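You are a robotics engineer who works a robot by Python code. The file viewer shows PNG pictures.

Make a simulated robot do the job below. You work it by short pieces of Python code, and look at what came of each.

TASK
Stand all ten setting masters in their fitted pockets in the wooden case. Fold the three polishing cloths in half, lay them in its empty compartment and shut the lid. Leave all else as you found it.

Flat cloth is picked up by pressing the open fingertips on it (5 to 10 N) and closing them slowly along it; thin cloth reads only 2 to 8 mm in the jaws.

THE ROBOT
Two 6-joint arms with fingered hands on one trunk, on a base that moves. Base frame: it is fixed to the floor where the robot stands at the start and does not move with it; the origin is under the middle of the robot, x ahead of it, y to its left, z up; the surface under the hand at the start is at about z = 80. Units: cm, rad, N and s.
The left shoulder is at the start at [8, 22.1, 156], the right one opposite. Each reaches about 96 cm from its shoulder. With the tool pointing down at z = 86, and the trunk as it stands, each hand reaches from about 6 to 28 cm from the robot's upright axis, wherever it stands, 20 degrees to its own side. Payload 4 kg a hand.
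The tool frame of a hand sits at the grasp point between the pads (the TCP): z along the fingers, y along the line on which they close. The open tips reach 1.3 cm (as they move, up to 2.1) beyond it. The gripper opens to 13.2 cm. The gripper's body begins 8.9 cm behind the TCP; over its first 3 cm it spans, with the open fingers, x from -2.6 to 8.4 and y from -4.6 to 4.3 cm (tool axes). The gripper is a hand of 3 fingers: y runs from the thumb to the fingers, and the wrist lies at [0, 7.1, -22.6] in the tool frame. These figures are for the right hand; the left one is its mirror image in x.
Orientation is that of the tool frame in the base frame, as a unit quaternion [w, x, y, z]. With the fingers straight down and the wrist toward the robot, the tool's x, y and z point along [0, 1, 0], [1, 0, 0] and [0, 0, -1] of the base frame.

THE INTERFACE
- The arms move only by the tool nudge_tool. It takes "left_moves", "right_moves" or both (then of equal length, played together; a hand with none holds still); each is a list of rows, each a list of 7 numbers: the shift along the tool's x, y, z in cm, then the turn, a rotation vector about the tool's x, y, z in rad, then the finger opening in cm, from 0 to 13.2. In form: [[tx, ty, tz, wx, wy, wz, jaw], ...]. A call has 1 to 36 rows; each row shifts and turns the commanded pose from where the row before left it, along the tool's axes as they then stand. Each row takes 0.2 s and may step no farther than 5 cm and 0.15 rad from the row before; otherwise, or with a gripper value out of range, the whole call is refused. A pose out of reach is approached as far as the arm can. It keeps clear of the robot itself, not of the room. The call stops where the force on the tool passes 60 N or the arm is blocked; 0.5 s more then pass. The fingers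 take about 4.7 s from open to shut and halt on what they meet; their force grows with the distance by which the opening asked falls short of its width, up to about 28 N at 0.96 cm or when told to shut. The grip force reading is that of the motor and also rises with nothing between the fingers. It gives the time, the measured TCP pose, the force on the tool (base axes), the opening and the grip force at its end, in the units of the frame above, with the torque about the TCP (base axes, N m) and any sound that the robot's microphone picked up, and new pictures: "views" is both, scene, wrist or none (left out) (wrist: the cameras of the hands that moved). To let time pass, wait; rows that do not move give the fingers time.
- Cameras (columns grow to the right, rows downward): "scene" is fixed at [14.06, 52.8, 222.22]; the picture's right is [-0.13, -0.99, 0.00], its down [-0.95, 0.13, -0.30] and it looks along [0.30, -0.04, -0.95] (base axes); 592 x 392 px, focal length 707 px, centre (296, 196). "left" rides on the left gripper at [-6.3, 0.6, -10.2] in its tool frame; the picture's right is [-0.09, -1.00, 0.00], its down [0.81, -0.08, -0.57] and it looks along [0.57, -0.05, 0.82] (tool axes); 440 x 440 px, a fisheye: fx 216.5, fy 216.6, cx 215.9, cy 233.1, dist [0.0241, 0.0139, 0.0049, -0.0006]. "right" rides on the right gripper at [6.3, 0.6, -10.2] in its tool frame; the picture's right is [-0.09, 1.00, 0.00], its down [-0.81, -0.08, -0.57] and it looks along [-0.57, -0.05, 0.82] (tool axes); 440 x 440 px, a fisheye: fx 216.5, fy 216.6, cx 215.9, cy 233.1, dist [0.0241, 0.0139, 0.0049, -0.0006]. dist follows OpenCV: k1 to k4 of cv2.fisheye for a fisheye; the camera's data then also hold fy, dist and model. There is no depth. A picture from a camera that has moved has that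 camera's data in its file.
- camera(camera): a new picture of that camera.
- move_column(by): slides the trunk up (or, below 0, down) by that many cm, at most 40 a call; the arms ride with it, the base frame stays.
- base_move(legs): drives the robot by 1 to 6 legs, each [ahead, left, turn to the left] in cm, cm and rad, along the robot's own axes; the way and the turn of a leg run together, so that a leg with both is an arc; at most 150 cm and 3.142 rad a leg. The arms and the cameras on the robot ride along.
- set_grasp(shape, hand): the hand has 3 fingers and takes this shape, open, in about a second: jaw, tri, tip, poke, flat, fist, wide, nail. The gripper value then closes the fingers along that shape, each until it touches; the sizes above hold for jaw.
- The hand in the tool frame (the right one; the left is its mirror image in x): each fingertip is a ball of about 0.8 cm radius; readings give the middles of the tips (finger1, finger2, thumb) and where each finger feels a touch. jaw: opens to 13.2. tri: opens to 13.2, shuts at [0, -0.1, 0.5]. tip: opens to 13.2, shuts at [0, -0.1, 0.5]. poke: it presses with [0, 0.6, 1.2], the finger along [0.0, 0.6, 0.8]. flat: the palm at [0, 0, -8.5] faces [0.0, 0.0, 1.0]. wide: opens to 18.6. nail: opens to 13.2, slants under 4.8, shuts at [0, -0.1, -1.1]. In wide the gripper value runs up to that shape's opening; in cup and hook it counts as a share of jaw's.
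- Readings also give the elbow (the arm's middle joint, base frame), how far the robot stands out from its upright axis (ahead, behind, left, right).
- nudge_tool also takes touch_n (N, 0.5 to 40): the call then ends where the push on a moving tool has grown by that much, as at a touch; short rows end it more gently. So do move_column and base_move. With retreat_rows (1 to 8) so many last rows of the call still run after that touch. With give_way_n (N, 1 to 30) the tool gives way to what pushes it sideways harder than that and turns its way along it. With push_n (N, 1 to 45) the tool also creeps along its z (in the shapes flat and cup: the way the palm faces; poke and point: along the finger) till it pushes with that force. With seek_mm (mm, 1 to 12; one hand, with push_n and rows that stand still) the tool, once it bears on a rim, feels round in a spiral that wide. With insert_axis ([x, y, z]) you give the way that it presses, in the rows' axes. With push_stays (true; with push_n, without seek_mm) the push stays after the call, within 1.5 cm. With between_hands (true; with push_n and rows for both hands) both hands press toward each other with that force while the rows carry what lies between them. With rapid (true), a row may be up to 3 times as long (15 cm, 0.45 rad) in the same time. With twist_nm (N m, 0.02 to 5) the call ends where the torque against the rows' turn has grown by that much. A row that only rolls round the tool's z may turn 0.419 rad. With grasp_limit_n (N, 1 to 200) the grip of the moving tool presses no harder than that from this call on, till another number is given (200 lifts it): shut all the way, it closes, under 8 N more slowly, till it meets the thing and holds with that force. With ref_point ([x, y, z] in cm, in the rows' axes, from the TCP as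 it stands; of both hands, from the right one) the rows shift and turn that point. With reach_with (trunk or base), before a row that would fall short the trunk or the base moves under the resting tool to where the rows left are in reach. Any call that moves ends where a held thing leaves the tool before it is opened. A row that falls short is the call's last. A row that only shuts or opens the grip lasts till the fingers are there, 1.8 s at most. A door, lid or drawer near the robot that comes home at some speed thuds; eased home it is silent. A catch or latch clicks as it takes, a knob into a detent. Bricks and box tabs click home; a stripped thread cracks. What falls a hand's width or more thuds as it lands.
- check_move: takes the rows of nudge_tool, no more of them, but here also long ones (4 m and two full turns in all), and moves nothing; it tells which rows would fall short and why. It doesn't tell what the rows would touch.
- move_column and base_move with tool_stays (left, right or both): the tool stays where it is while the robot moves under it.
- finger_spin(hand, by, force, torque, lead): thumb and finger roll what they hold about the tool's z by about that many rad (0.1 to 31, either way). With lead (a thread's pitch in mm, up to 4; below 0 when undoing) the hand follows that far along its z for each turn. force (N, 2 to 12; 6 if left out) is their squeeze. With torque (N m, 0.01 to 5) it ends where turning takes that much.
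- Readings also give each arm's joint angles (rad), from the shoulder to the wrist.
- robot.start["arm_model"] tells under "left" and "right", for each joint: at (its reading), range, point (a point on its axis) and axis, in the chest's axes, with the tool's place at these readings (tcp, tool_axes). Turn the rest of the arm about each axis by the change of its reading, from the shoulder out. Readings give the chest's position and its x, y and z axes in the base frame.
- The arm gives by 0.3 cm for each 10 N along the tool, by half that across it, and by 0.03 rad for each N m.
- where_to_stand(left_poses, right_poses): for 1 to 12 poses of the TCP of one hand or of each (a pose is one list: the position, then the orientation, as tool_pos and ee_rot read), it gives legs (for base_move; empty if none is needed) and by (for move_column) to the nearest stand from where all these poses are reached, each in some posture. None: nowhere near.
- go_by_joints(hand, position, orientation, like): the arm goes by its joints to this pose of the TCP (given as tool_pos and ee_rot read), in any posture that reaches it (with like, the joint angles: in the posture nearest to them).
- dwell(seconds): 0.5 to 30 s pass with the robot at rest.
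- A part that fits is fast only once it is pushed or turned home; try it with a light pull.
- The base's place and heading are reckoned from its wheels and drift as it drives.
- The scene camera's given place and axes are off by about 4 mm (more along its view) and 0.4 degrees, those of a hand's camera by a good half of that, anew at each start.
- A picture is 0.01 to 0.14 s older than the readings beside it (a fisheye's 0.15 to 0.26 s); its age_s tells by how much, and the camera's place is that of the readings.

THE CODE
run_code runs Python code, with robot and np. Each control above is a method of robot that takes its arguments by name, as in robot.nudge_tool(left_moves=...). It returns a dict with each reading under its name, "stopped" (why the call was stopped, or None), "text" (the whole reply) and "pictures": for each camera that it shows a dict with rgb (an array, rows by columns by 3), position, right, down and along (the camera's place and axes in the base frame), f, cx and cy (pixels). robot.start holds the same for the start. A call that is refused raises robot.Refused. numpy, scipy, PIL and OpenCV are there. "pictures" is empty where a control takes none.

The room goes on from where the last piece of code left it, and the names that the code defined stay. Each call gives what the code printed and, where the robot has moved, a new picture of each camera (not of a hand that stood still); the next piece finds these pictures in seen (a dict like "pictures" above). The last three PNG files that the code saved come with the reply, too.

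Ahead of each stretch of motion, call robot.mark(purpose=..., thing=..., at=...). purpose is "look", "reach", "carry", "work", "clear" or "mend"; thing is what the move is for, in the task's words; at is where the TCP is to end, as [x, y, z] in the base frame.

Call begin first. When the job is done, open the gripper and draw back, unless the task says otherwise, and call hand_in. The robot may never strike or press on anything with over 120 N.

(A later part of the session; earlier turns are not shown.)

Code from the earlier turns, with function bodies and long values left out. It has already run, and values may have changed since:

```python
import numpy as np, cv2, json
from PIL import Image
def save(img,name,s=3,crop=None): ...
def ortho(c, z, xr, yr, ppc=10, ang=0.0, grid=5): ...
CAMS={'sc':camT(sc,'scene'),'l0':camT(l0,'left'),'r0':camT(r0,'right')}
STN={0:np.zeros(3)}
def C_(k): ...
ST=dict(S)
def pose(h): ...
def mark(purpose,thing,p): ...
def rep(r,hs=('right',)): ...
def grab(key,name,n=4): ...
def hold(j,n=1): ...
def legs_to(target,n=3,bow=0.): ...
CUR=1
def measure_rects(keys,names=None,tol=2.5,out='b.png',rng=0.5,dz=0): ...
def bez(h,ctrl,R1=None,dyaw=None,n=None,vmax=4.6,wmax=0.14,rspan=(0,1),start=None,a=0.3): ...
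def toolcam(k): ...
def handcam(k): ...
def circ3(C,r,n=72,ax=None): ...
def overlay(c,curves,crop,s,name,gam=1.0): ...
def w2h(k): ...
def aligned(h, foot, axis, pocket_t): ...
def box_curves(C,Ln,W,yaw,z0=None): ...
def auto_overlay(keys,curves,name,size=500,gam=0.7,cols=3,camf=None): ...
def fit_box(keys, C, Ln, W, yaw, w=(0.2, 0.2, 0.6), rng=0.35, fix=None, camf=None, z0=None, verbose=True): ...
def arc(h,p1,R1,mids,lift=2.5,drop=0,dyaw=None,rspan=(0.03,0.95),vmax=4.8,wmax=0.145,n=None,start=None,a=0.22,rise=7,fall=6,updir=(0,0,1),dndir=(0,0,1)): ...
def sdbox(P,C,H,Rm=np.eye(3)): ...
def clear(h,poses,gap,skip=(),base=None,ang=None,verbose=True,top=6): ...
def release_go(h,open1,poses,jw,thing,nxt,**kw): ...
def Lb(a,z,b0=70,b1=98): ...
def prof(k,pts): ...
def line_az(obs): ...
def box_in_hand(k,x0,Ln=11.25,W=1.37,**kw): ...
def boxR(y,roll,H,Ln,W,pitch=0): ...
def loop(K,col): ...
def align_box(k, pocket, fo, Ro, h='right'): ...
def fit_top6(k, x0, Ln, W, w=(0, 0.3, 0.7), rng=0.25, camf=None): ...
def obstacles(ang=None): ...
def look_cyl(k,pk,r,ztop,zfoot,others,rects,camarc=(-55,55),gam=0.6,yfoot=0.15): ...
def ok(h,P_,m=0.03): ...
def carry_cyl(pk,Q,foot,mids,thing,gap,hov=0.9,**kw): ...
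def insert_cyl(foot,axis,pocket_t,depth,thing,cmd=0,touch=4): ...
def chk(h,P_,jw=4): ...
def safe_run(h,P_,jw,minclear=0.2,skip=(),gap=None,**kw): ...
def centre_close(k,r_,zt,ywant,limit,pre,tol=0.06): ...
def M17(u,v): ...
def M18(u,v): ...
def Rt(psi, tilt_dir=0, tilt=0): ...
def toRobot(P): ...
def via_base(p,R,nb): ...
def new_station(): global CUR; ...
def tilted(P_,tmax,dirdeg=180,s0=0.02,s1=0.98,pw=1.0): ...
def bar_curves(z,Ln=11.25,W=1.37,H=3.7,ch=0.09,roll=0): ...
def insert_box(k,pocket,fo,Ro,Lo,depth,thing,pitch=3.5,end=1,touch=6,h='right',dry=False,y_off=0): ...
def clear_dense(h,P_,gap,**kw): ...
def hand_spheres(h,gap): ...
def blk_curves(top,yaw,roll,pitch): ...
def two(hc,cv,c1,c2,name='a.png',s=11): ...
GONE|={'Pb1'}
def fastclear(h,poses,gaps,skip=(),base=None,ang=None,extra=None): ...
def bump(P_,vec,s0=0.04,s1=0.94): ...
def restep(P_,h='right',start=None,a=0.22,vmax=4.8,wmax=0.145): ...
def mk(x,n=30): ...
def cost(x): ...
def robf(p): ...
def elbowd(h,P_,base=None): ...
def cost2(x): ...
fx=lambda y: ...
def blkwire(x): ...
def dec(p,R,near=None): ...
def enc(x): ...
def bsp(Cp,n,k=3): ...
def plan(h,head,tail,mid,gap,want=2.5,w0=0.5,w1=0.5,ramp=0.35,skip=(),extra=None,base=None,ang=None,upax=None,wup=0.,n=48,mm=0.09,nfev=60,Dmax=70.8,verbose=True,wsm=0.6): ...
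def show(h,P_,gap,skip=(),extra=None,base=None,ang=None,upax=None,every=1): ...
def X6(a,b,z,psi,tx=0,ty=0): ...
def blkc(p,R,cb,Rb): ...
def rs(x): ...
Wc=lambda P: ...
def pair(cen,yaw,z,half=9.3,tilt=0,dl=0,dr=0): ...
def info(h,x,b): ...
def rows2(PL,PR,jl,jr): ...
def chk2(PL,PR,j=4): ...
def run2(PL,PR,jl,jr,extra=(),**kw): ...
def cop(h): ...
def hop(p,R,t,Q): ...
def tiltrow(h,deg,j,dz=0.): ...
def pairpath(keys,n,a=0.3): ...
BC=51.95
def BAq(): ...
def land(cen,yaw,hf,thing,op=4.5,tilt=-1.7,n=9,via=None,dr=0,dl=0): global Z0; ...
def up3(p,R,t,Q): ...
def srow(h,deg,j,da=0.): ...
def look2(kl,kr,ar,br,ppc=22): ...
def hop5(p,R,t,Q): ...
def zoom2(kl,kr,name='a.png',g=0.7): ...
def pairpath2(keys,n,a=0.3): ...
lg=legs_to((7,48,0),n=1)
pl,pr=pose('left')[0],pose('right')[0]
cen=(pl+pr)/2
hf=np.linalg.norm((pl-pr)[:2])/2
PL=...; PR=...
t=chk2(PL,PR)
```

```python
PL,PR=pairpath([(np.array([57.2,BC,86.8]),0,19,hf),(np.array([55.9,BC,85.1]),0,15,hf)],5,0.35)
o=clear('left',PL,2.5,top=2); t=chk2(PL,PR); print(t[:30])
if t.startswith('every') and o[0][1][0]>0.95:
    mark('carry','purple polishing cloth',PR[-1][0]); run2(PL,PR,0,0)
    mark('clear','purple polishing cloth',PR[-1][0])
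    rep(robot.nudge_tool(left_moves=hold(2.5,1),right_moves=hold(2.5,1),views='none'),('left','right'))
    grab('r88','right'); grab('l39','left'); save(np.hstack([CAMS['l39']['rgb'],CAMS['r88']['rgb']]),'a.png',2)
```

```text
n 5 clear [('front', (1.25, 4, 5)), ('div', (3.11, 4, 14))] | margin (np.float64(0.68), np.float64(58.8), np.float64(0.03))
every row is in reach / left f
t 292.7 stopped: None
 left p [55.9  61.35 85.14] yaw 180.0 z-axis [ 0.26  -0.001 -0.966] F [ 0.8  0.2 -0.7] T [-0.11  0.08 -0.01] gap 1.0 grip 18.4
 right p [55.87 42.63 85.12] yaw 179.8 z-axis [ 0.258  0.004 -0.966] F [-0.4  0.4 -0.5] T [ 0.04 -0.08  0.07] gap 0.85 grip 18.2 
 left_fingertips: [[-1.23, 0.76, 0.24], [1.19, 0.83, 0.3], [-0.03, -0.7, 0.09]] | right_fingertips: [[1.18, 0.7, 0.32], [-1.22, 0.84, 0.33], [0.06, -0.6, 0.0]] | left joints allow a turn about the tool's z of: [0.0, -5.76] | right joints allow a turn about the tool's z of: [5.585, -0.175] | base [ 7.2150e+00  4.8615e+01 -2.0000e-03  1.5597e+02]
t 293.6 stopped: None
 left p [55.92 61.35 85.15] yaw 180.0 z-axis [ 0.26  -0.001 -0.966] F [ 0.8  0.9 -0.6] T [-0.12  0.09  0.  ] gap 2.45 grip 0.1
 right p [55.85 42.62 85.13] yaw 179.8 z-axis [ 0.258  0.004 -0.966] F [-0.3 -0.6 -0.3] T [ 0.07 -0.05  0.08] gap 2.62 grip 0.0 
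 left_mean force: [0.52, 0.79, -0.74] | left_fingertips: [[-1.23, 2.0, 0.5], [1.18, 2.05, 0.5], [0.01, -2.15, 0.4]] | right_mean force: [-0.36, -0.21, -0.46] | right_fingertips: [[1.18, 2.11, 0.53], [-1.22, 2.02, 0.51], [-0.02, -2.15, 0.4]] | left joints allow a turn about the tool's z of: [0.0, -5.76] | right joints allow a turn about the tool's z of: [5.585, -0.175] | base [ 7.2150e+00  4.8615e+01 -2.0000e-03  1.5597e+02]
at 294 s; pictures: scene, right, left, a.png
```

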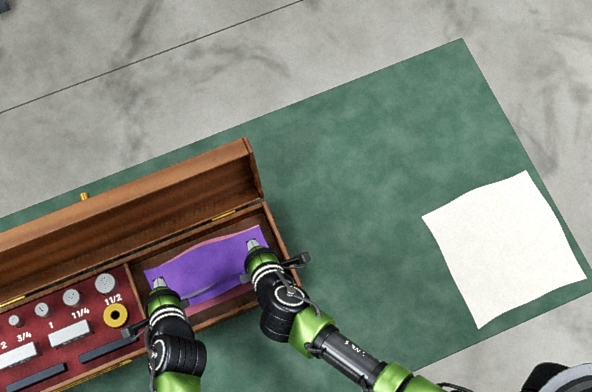

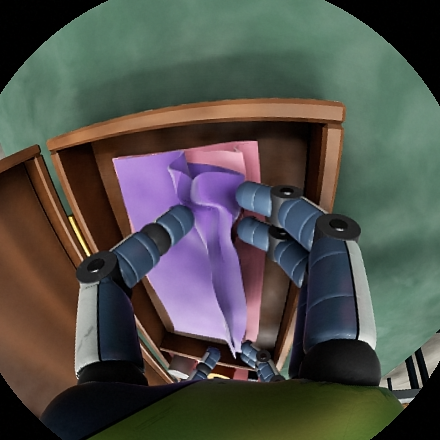

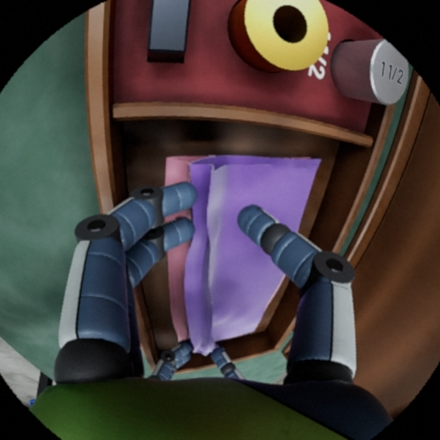

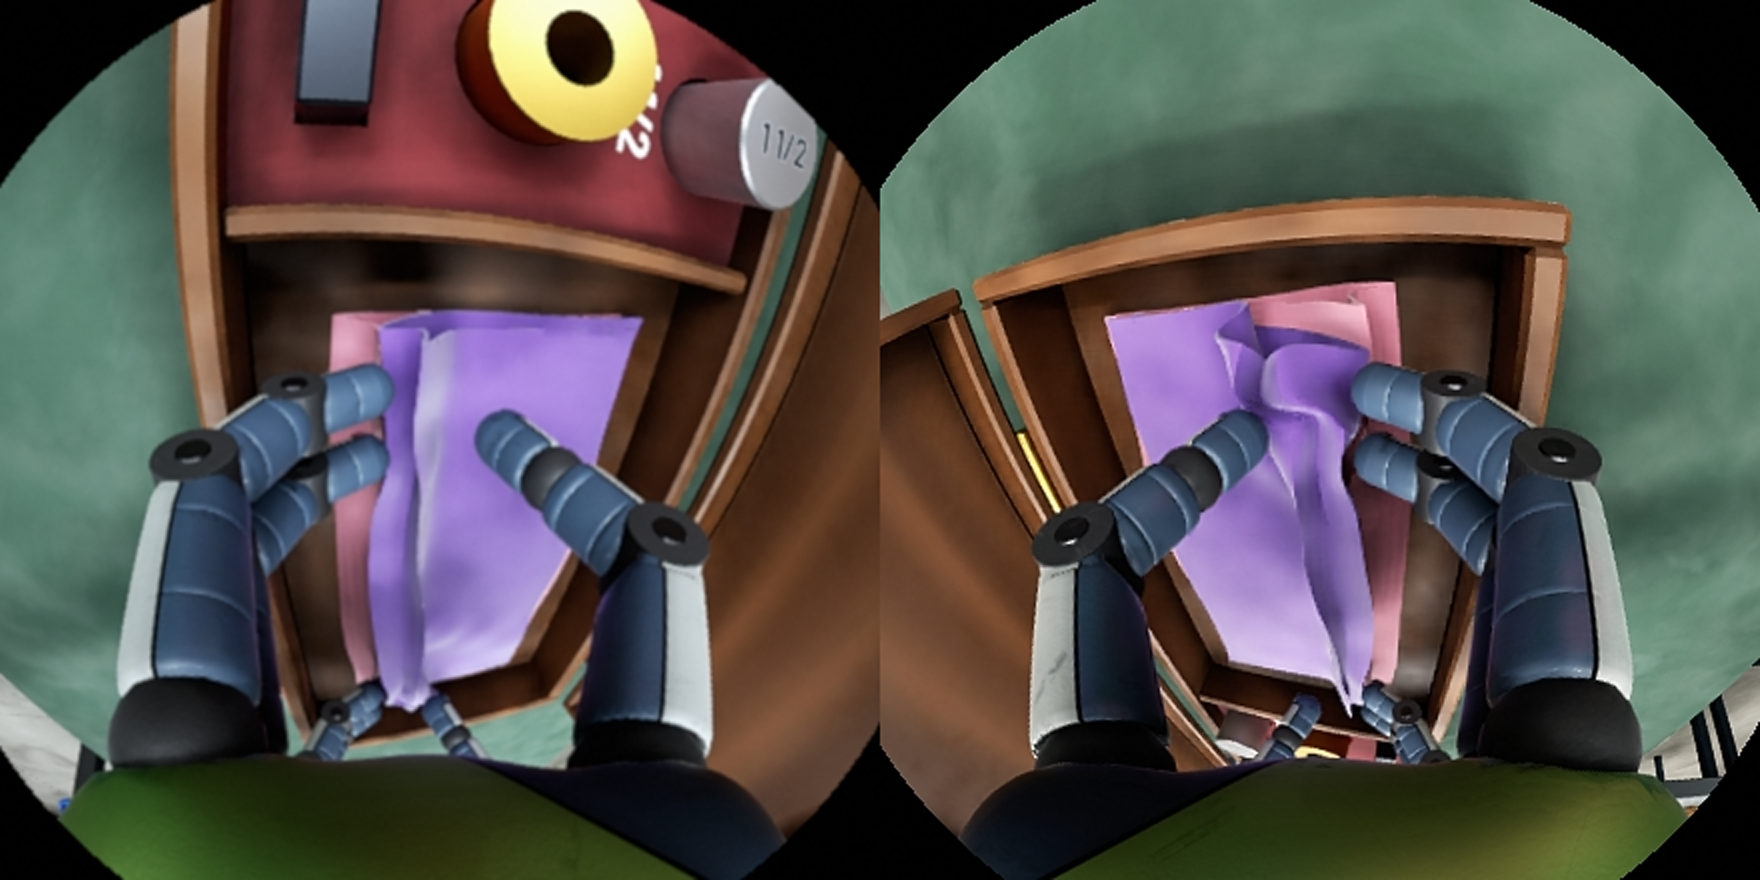

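```python
PL,PR=pairpath([(np.array([55.5,BC,86.4]),0,14,hf),(np.array([53.5,BC,88.8]),0,10,hf),(np.array([51.5,50,92.5]),0,5,9.35),(np.array([50.5,44.5,93]),0,0,9.35)],10,0.45)
show('left',PL,2.5,every=2); t=chk2(PL,PR); print(t[:30])
if t.startswith('every'):
    jw=np.r_[[2.5]*4,[5.6]*6]
    mark('clear','purple polishing cloth',PR[-1][0]); run2(PL,PR,jw,jw)
    grab('r89','right'); grab('l40','left'); grab('s59','scene'); save(np.hstack([CAMS['l40']['rgb'],CAMS['r89']['rgb']]),'a.png',2)
    Image.fromarray(np.hstack([ortho(C_(k),82,(48,70),(35,69),22,0,2) for k in('l40','s59')])).save('b.png')
```

```text
0 [55.7 61.3 85.7] psi 180 lean (-15,0) d 1.6 m 0.63 D 58.2 e 26.6 
2 [54.5 61.2 87.7] psi 180 lean (-12,0) d 2.1 m 0.51 D 55.9 e 26.5 
4 [52.5 60.  90.7] psi 180 lean (-7,0) d 4.5 m 0.43 D 52.6 e 26.5 
6 [51.1 56.7 92.5] psi 180 lean (-3,0) d 6.4 m 0.46 D 51.6 e 27.0 
8 [50.6 54.4 92.9] psi 180 lean (-1,0) d 7.0 m 0.50 D 51.9 e 27.2 
9 [50.5 53.8 93. ] psi 180 lean (-0,-0) d 7.1 m 0.51 D 52.0 e 27.2 
every row is in reach / left f
t 296.2 stopped: None
 left p [50.51 53.79 92.95] yaw 180.1 z-axis [-0.004  0.002 -1.   ] F [ 0.4  0.9 -0.6] T [-0.13  0.07 -0.01] gap 5.5 grip 0.1
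 right p [50.58 35.1  92.99] yaw 180.2 z-axis [-0.003  0.    -1.   ] F [0.1 0.3 0.3] T [-0.05  0.04 -0.01] gap 5.55 grip 0.1 
 left_fingertips: [[-1.24, 3.54, 0.39], [1.18, 3.57, 0.5], [-0.01, -3.59, 0.41]] | right_fingertips: [[1.22, 3.44, 0.47], [-1.22, 3.56, 0.47], [0.04, -3.66, 0.39]] | left joints allow a turn about the tool's z of: [0.349, -1.571] | right joints allow a turn about the tool's z of: [1.745, 0.0] | base [ 7.2150e+00  4.8615e+01 -2.0000e-03  1.5597e+02]
at 296 s; pictures: scene, right, left, a.png, b.png
```

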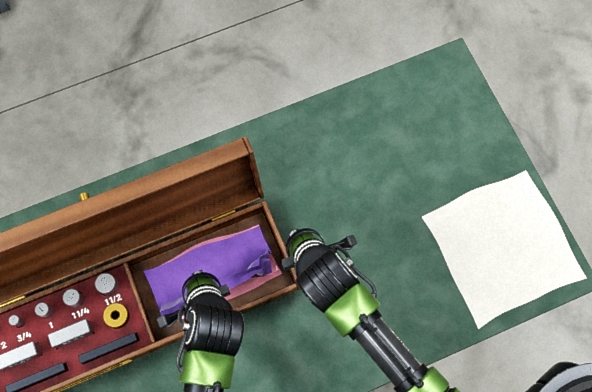

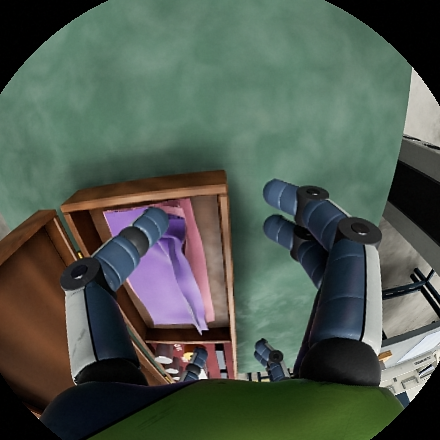

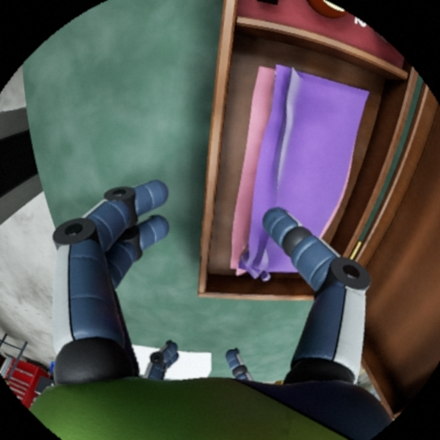

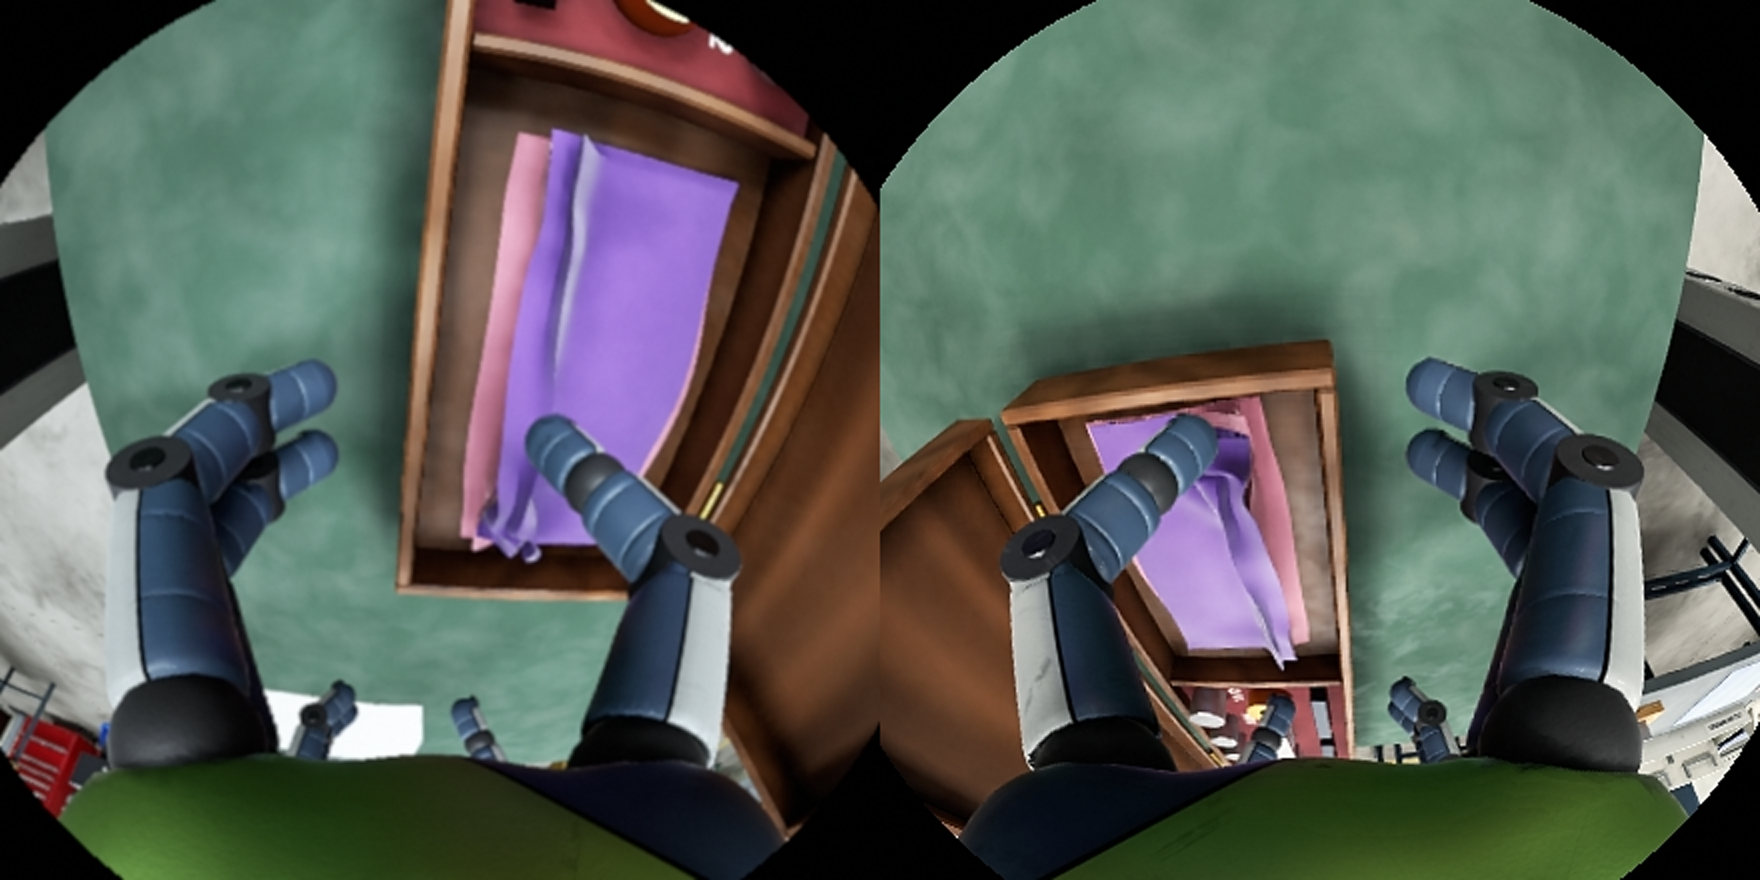

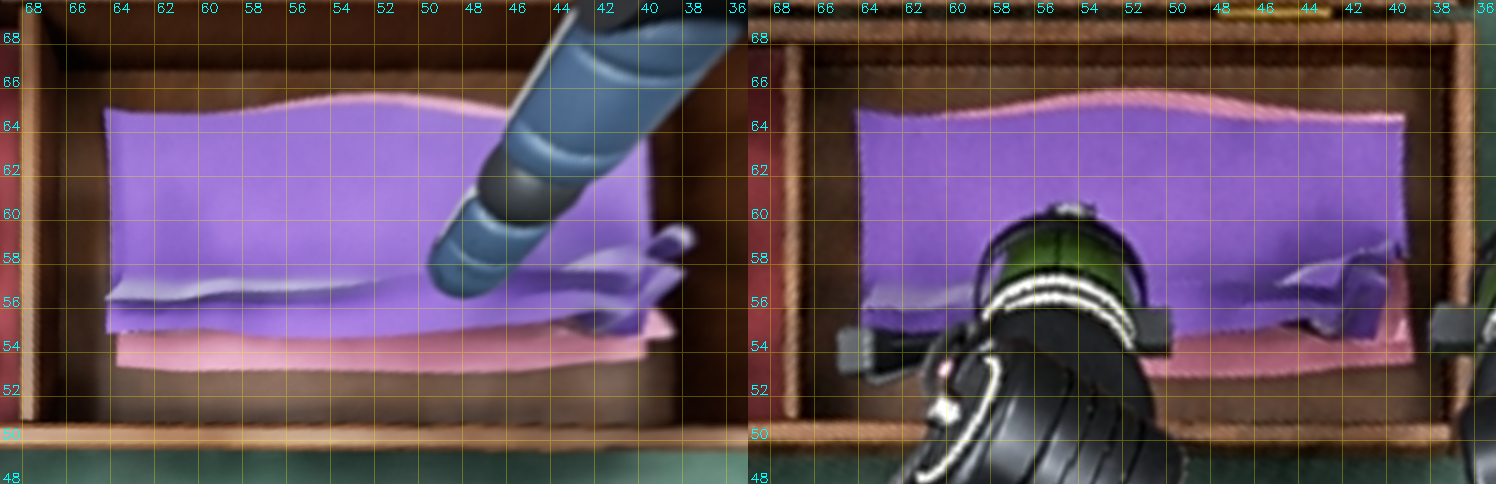

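```python
import inspect
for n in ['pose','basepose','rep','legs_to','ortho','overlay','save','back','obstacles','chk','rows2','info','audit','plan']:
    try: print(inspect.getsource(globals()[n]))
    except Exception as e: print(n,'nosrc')
grab('l41','left'); grab('r90','right'); grab('s60','scene')
save(np.hstack([CAMS['l41']['rgb'],CAMS['r90']['rgb']]),'a.png',2)
save(CAMS['s60']['rgb'],'b.png',3)
```

```text
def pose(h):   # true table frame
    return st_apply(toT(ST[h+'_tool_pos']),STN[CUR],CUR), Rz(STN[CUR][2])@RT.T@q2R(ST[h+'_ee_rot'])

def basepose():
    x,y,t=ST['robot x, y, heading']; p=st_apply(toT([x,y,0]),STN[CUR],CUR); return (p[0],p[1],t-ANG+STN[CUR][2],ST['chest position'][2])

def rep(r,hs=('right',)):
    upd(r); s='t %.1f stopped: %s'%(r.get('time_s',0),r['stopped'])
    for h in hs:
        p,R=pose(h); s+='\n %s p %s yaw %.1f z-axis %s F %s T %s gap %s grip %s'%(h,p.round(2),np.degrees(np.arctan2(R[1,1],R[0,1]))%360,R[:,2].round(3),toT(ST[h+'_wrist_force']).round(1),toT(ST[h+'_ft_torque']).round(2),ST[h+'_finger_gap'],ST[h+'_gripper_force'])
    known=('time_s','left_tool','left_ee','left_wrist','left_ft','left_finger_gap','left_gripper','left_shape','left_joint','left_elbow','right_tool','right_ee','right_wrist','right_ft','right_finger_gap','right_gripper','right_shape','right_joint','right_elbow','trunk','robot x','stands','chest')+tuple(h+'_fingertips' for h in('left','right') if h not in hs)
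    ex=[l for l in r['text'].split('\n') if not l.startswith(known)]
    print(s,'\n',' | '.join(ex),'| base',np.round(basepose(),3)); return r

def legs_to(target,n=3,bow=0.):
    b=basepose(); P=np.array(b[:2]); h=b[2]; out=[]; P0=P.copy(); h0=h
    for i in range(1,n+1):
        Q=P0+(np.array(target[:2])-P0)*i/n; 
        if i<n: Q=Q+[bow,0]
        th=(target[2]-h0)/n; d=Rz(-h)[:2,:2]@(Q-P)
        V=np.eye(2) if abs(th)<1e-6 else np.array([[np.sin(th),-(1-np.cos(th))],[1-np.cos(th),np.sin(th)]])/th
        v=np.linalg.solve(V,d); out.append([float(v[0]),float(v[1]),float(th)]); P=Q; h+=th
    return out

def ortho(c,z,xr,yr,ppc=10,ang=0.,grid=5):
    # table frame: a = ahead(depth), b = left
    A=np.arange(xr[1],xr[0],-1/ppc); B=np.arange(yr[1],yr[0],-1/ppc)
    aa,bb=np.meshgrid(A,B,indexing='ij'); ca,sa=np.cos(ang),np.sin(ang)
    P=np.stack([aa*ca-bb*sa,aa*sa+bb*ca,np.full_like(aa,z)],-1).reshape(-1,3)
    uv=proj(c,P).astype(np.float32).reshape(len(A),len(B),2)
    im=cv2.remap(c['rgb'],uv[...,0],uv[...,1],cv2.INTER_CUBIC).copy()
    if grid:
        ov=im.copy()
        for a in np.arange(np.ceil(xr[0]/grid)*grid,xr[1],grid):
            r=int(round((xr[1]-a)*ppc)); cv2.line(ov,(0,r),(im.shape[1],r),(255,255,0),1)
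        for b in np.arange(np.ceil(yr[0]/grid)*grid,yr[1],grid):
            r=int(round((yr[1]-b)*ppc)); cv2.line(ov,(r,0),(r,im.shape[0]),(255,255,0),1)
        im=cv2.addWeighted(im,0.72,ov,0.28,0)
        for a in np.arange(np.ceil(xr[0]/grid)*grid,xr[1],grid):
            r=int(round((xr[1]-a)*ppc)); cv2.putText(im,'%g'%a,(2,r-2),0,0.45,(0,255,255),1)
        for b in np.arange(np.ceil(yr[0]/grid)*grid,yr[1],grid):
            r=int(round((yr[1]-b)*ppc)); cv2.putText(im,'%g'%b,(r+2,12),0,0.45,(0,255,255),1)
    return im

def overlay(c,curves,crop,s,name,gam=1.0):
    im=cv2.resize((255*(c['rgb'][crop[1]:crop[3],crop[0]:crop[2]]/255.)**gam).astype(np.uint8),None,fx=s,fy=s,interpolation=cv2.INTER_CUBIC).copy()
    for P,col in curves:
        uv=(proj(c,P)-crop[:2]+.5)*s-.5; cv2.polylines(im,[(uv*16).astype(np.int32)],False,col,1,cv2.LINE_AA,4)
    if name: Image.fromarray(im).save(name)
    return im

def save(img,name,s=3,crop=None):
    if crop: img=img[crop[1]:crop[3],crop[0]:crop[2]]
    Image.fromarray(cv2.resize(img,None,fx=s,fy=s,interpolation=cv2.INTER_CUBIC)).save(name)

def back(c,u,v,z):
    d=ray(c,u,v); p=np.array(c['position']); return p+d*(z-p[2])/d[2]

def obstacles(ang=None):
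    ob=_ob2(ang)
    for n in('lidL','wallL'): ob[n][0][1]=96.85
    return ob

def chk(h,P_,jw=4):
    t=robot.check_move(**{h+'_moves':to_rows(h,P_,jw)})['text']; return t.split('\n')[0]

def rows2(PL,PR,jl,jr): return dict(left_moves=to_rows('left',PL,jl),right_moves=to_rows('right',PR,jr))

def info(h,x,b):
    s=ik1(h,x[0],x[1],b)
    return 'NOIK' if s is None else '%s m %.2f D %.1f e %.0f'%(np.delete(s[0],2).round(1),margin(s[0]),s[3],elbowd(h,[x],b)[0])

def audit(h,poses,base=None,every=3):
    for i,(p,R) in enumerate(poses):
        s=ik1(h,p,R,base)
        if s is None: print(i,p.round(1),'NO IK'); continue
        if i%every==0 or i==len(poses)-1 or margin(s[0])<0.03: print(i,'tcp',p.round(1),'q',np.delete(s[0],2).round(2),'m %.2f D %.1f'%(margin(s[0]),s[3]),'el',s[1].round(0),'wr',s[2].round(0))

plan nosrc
at 296 s; pictures: a.png, b.png
```

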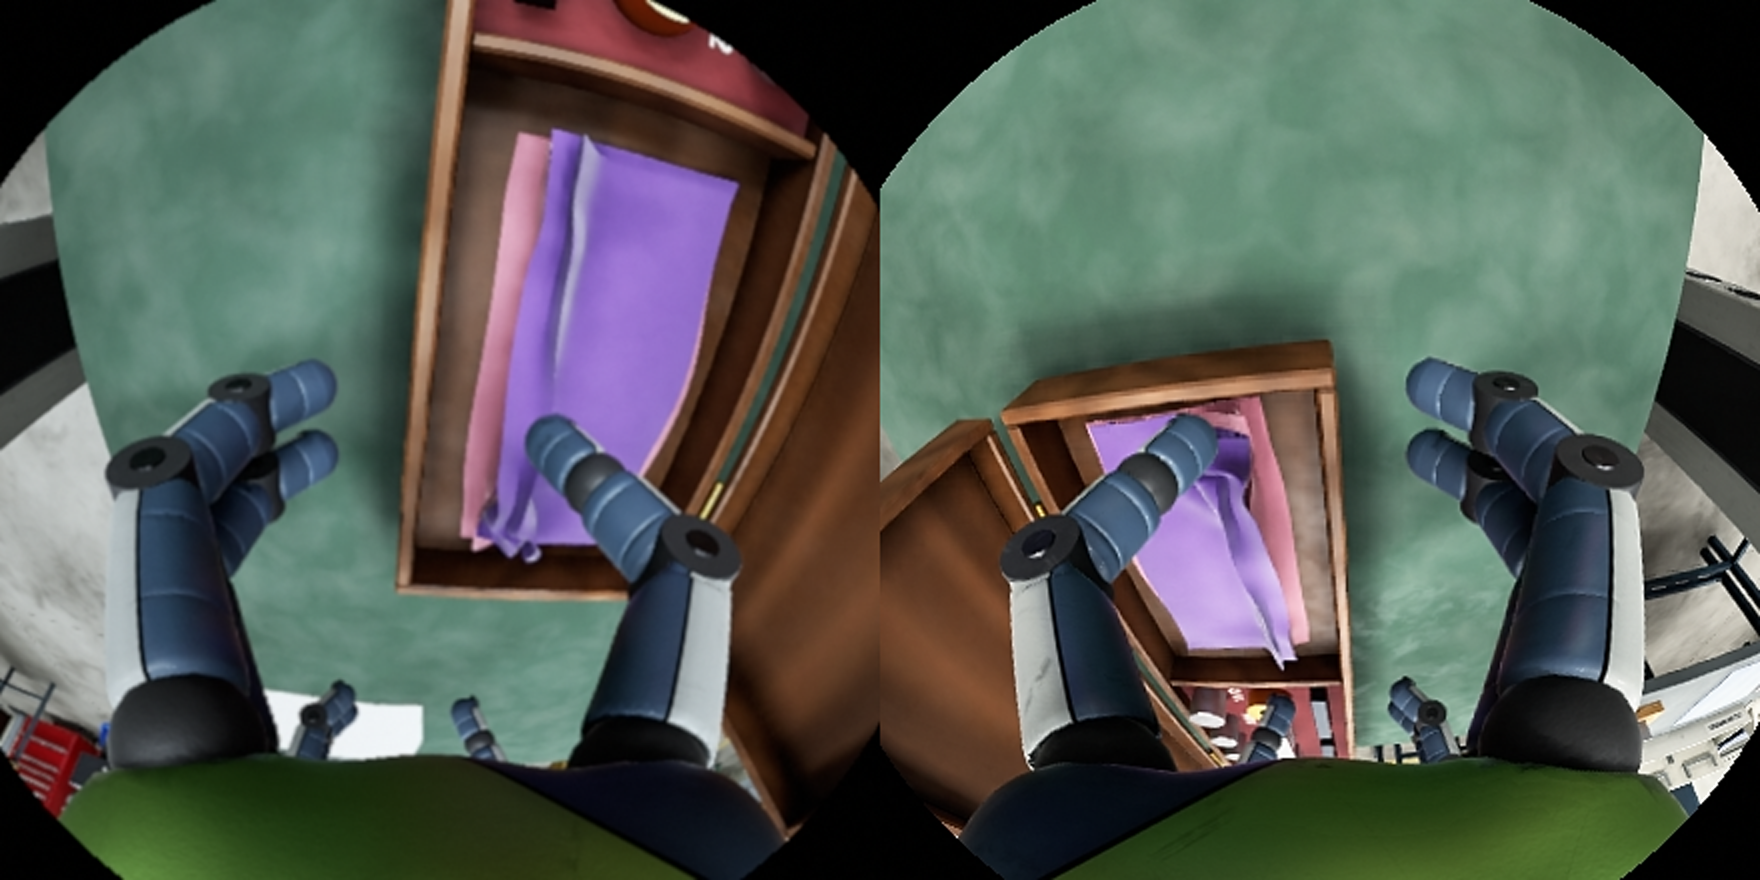

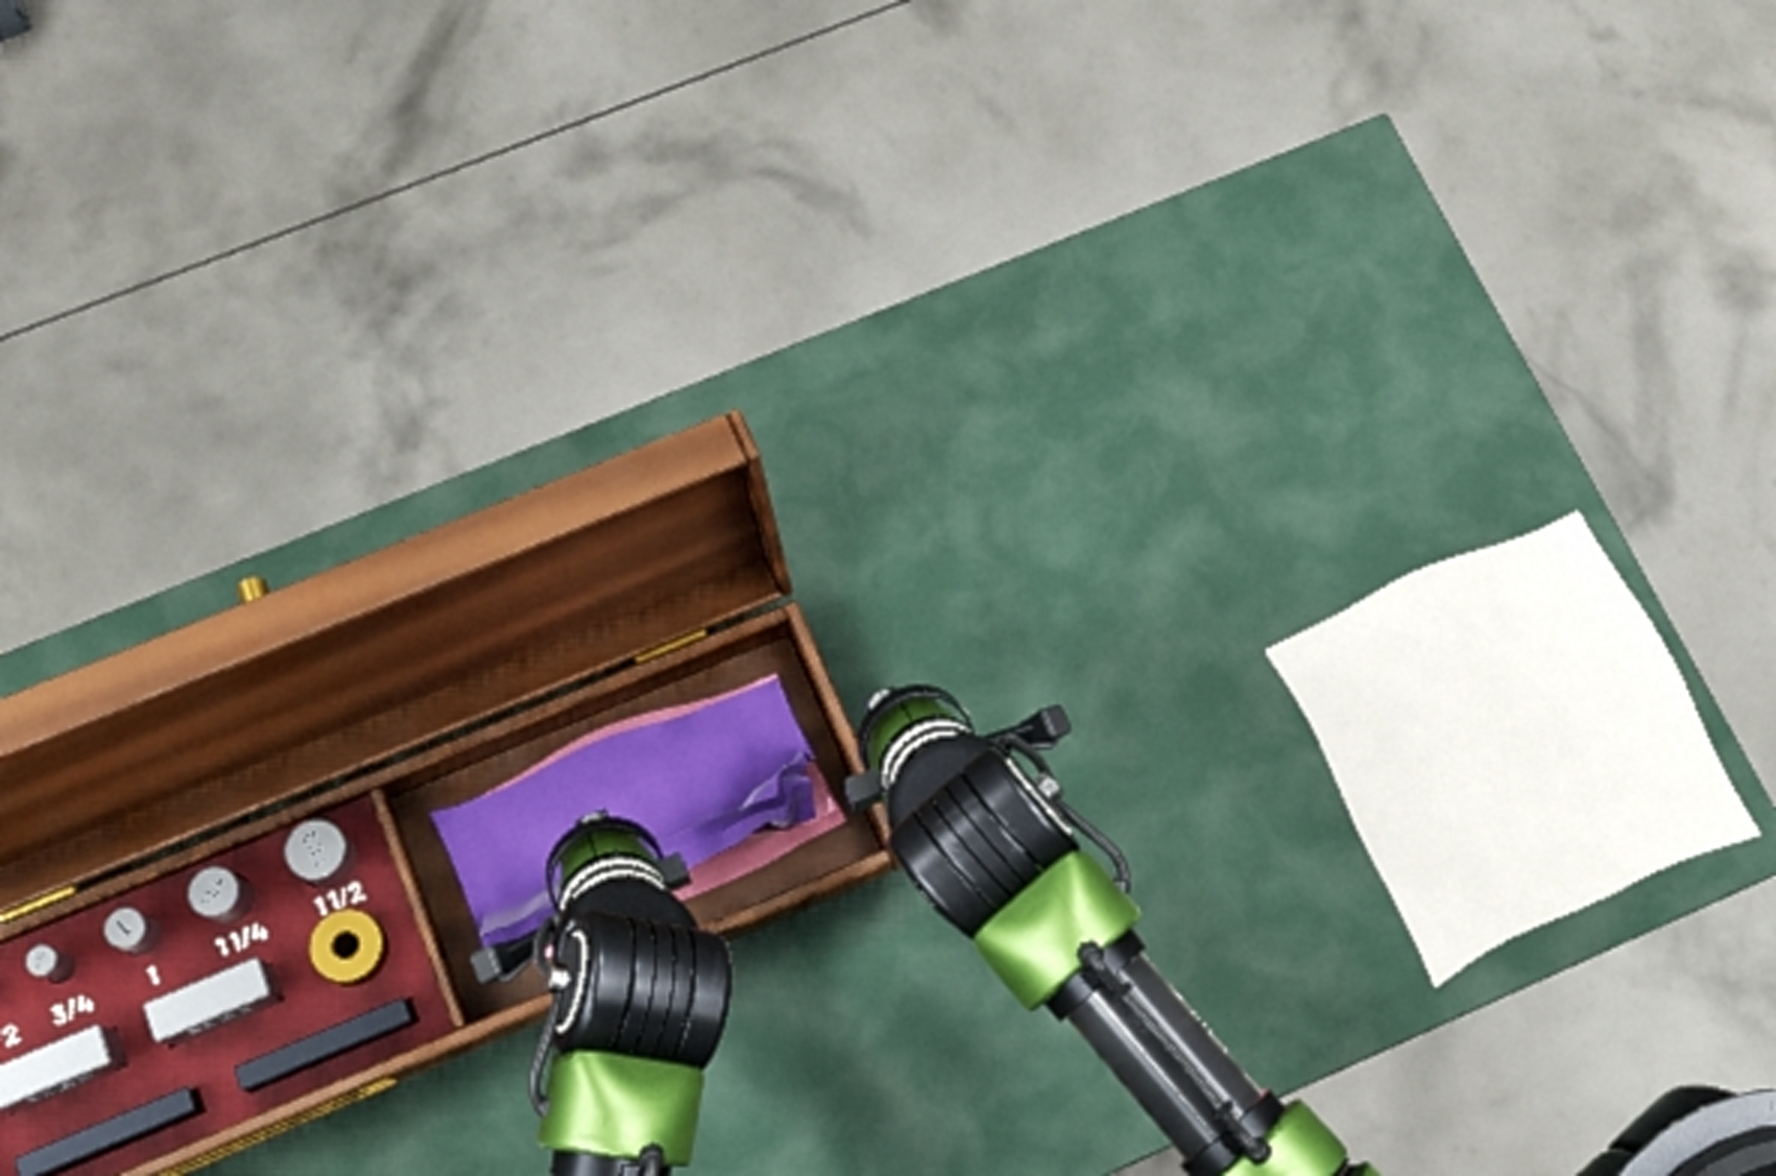

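```python
grab('l41','left',8); grab('r90','right',8)
A=overlay(C_('l41'),[],np.array([220,200,320,300]),8,None,0.9); B=overlay(C_('l41'),[],np.array([245,50,345,150]),8,None,0.9)
Cc=overlay(C_('r90'),[],np.array([130,185,230,285]),8,None,0.9); D=overlay(C_('r90'),[],np.array([140,260,240,360]),8,None,0.9)
Image.fromarray(np.vstack([np.hstack([A,B]),np.hstack([Cc,D])])).save('a.png')
Image.fromarray(np.vstack([ortho(C_(k),82.0,(48,70),(34,70),26,0,2) for k in('l41','r90','s60')])).save('b.png')
```

```text
at 296 s; pictures: a.png, b.png
```

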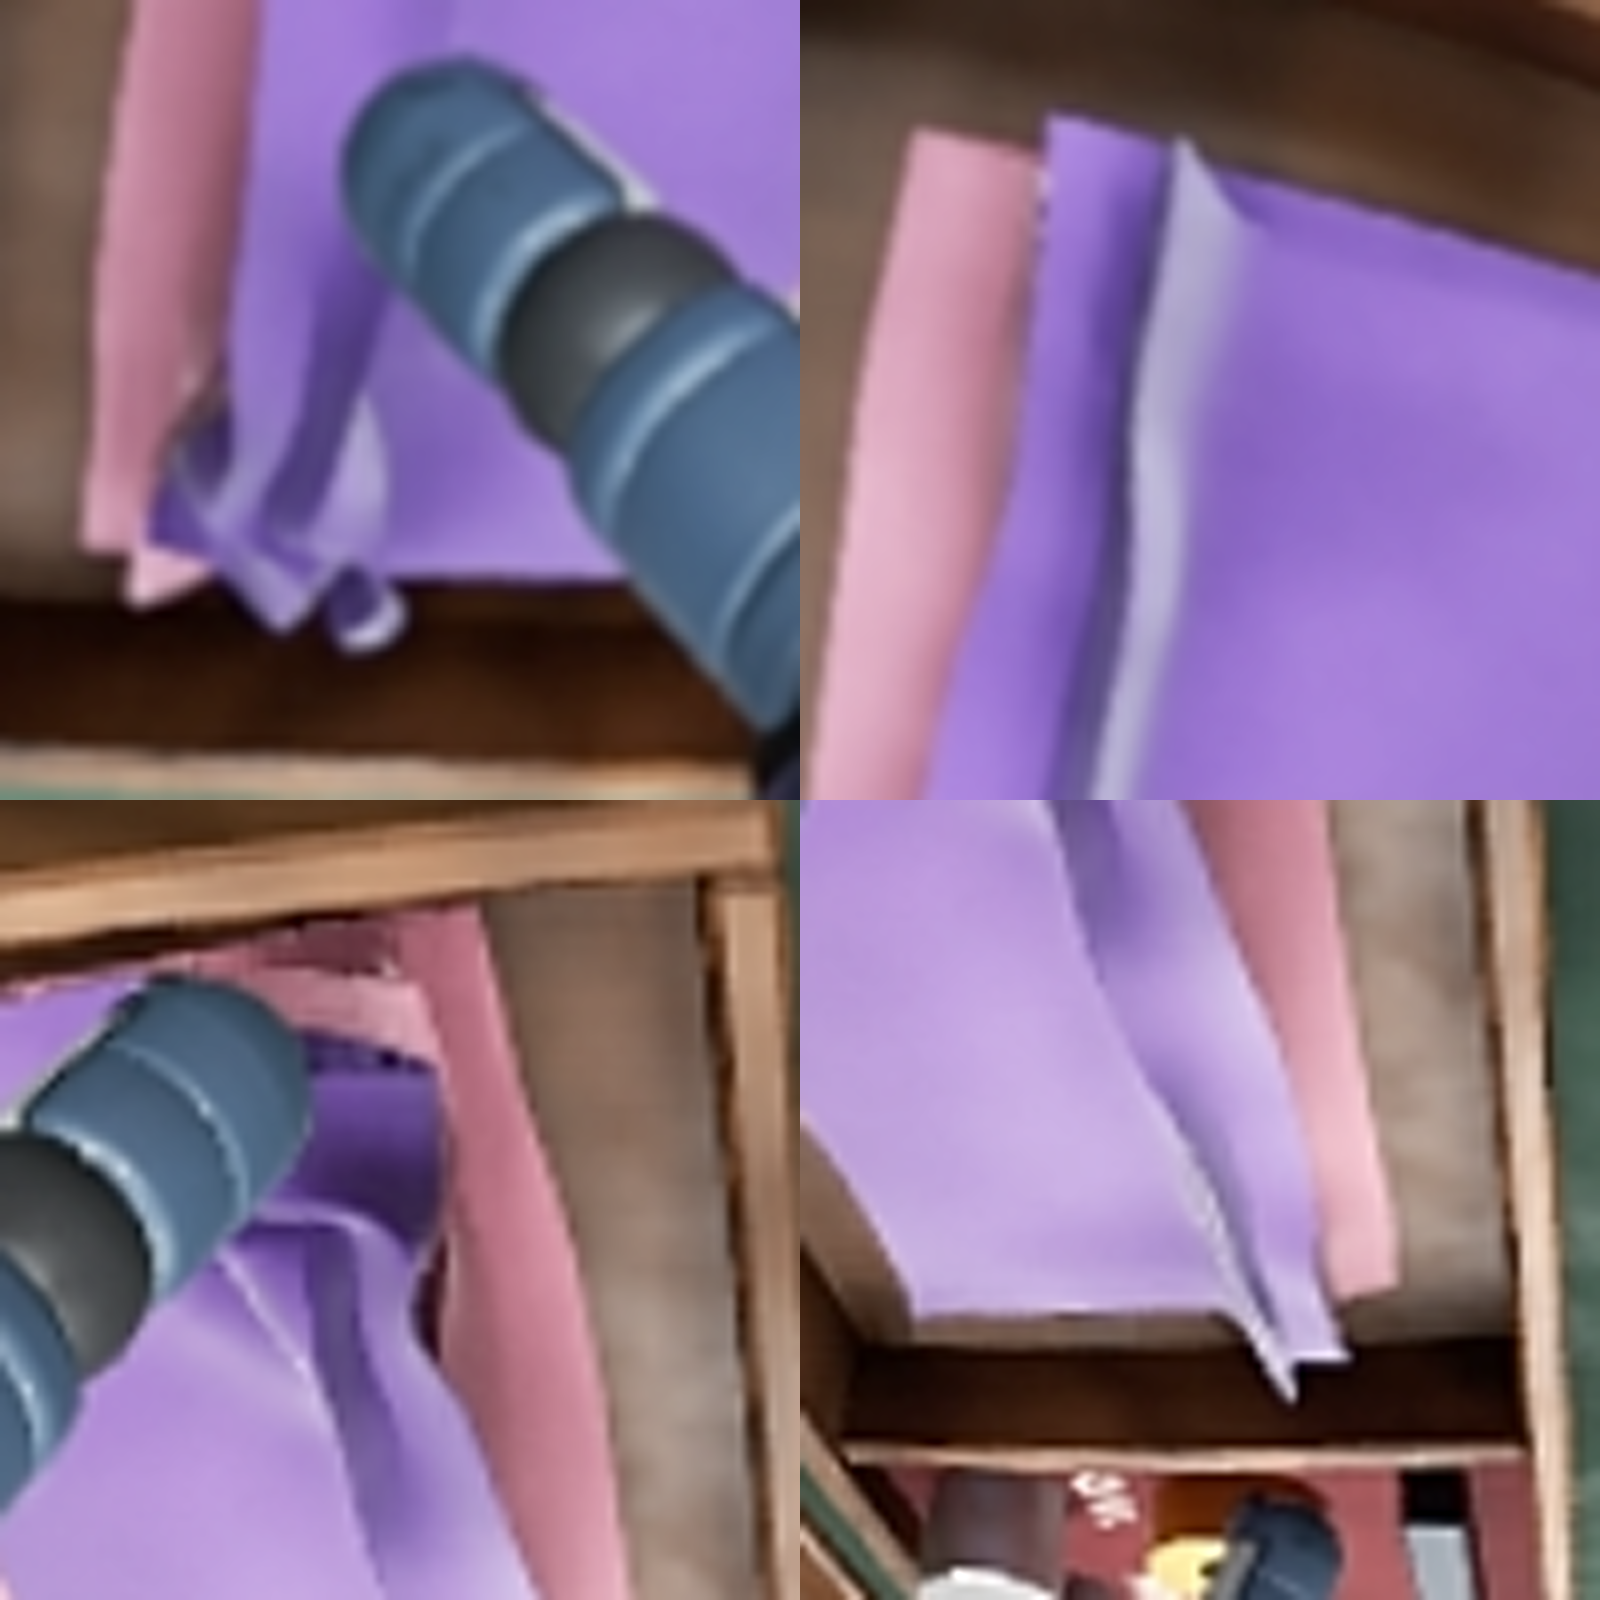

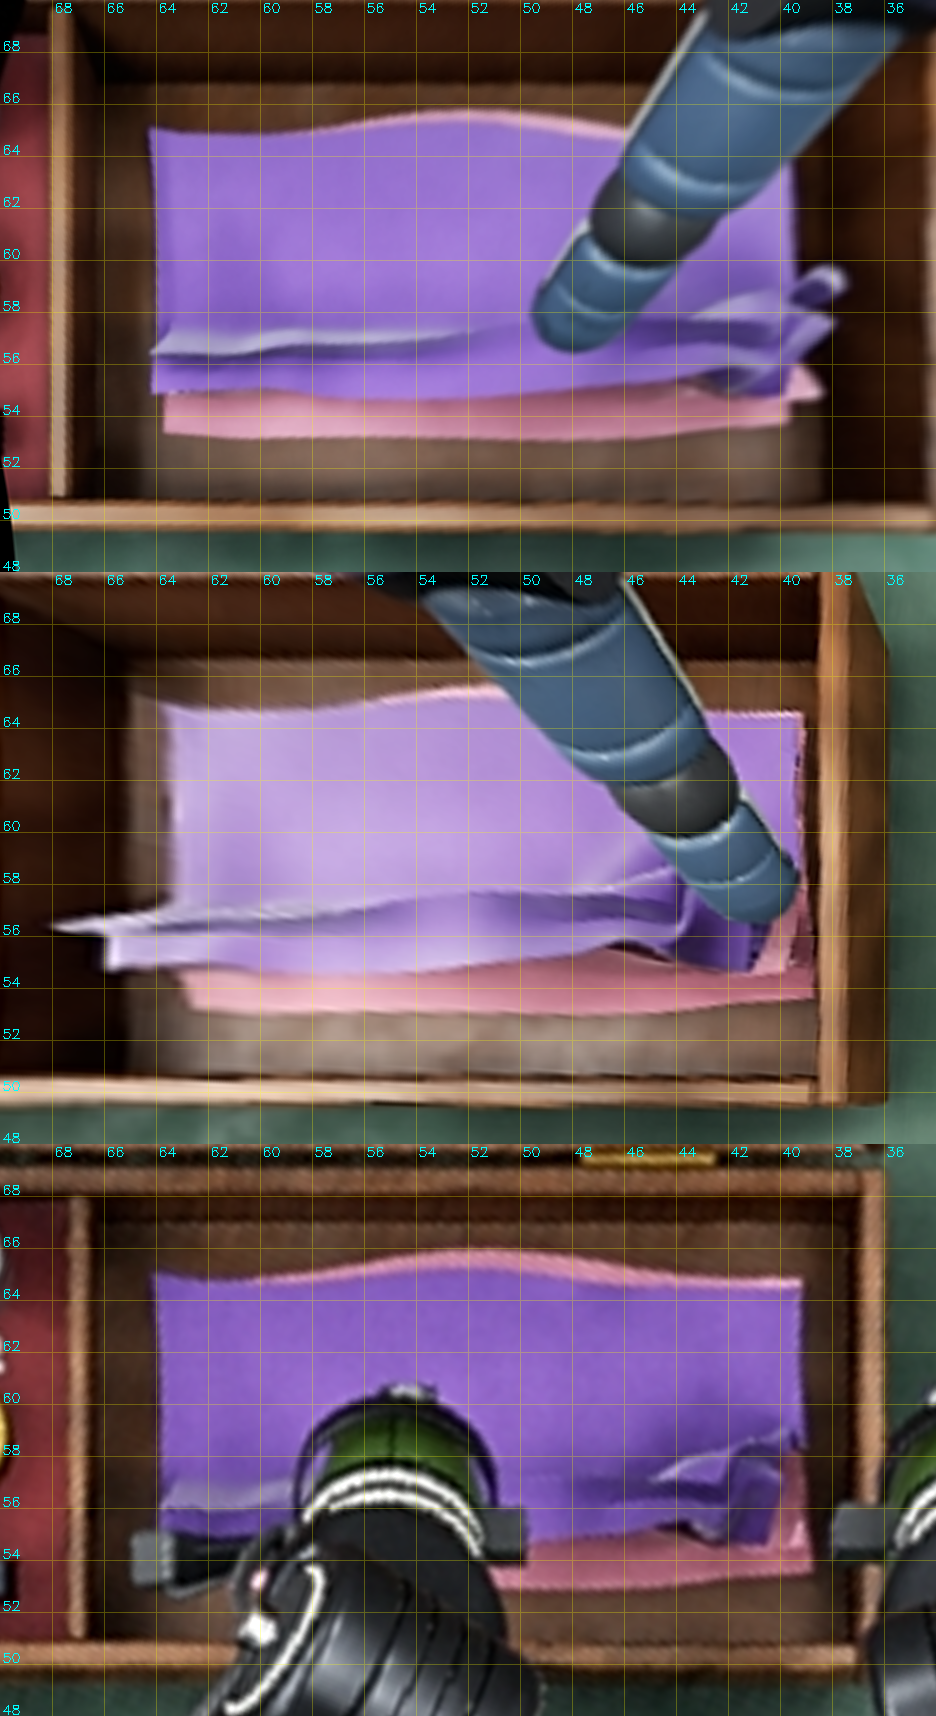

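```python
print({k:ST[k] for k in ST if 'fingertips' in k or 'finger_gap' in k})
for g in (0,2.5,3.5,5.5,7,8.5):
    sp=hand_spheres('right',g); i=np.argsort(-sp[:,2])[:3]; print(g,sp[i].round(2).tolist())
print(obstacles().keys())
```

```text
{'left_finger_gap': 5.5, 'left_fingertips': [[-1.24, 3.54, 0.39], [1.18, 3.57, 0.5], [-0.01, -3.59, 0.41]], 'right_finger_gap': 5.55, 'right_fingertips': [[1.22, 3.44, 0.47], [-1.22, 3.56, 0.47], [0.04, -3.66, 0.39]]}
0 [[1.2, 0.8, 0.5, 0.82], [-1.2, 0.8, 0.5, 0.82], [0.0, -0.8, 0.5, 0.82]]
2.5 [[1.2, 2.05, 0.5, 0.82], [-1.2, 2.05, 0.5, 0.82], [0.0, -2.05, 0.5, 0.82]]
3.5 [[1.2, 2.55, 0.5, 0.82], [-1.2, 2.55, 0.5, 0.82], [0.0, -2.55, 0.5, 0.82]]
5.5 [[1.2, 3.55, 0.5, 0.82], [-1.2, 3.55, 0.5, 0.82], [0.0, -3.55, 0.5, 0.82]]
7 [[1.2, 4.3, 0.5, 0.82], [-1.2, 4.3, 0.5, 0.82], [0.0, -4.3, 0.5, 0.82]]
8.5 [[1.2, 5.05, 0.5, 0.82], [-1.2, 5.05, 0.5, 0.82], [0.0, -5.05, 0.5, 0.82]]
dict_keys(['lidtop', 'lidfront', 'lidback', 'lidR', 'lidL', 'front', 'back', 'wallR', 'wallL', 'div', 'insert', 'table'])
at 296 s; pictures: none, as the robot has not moved
```

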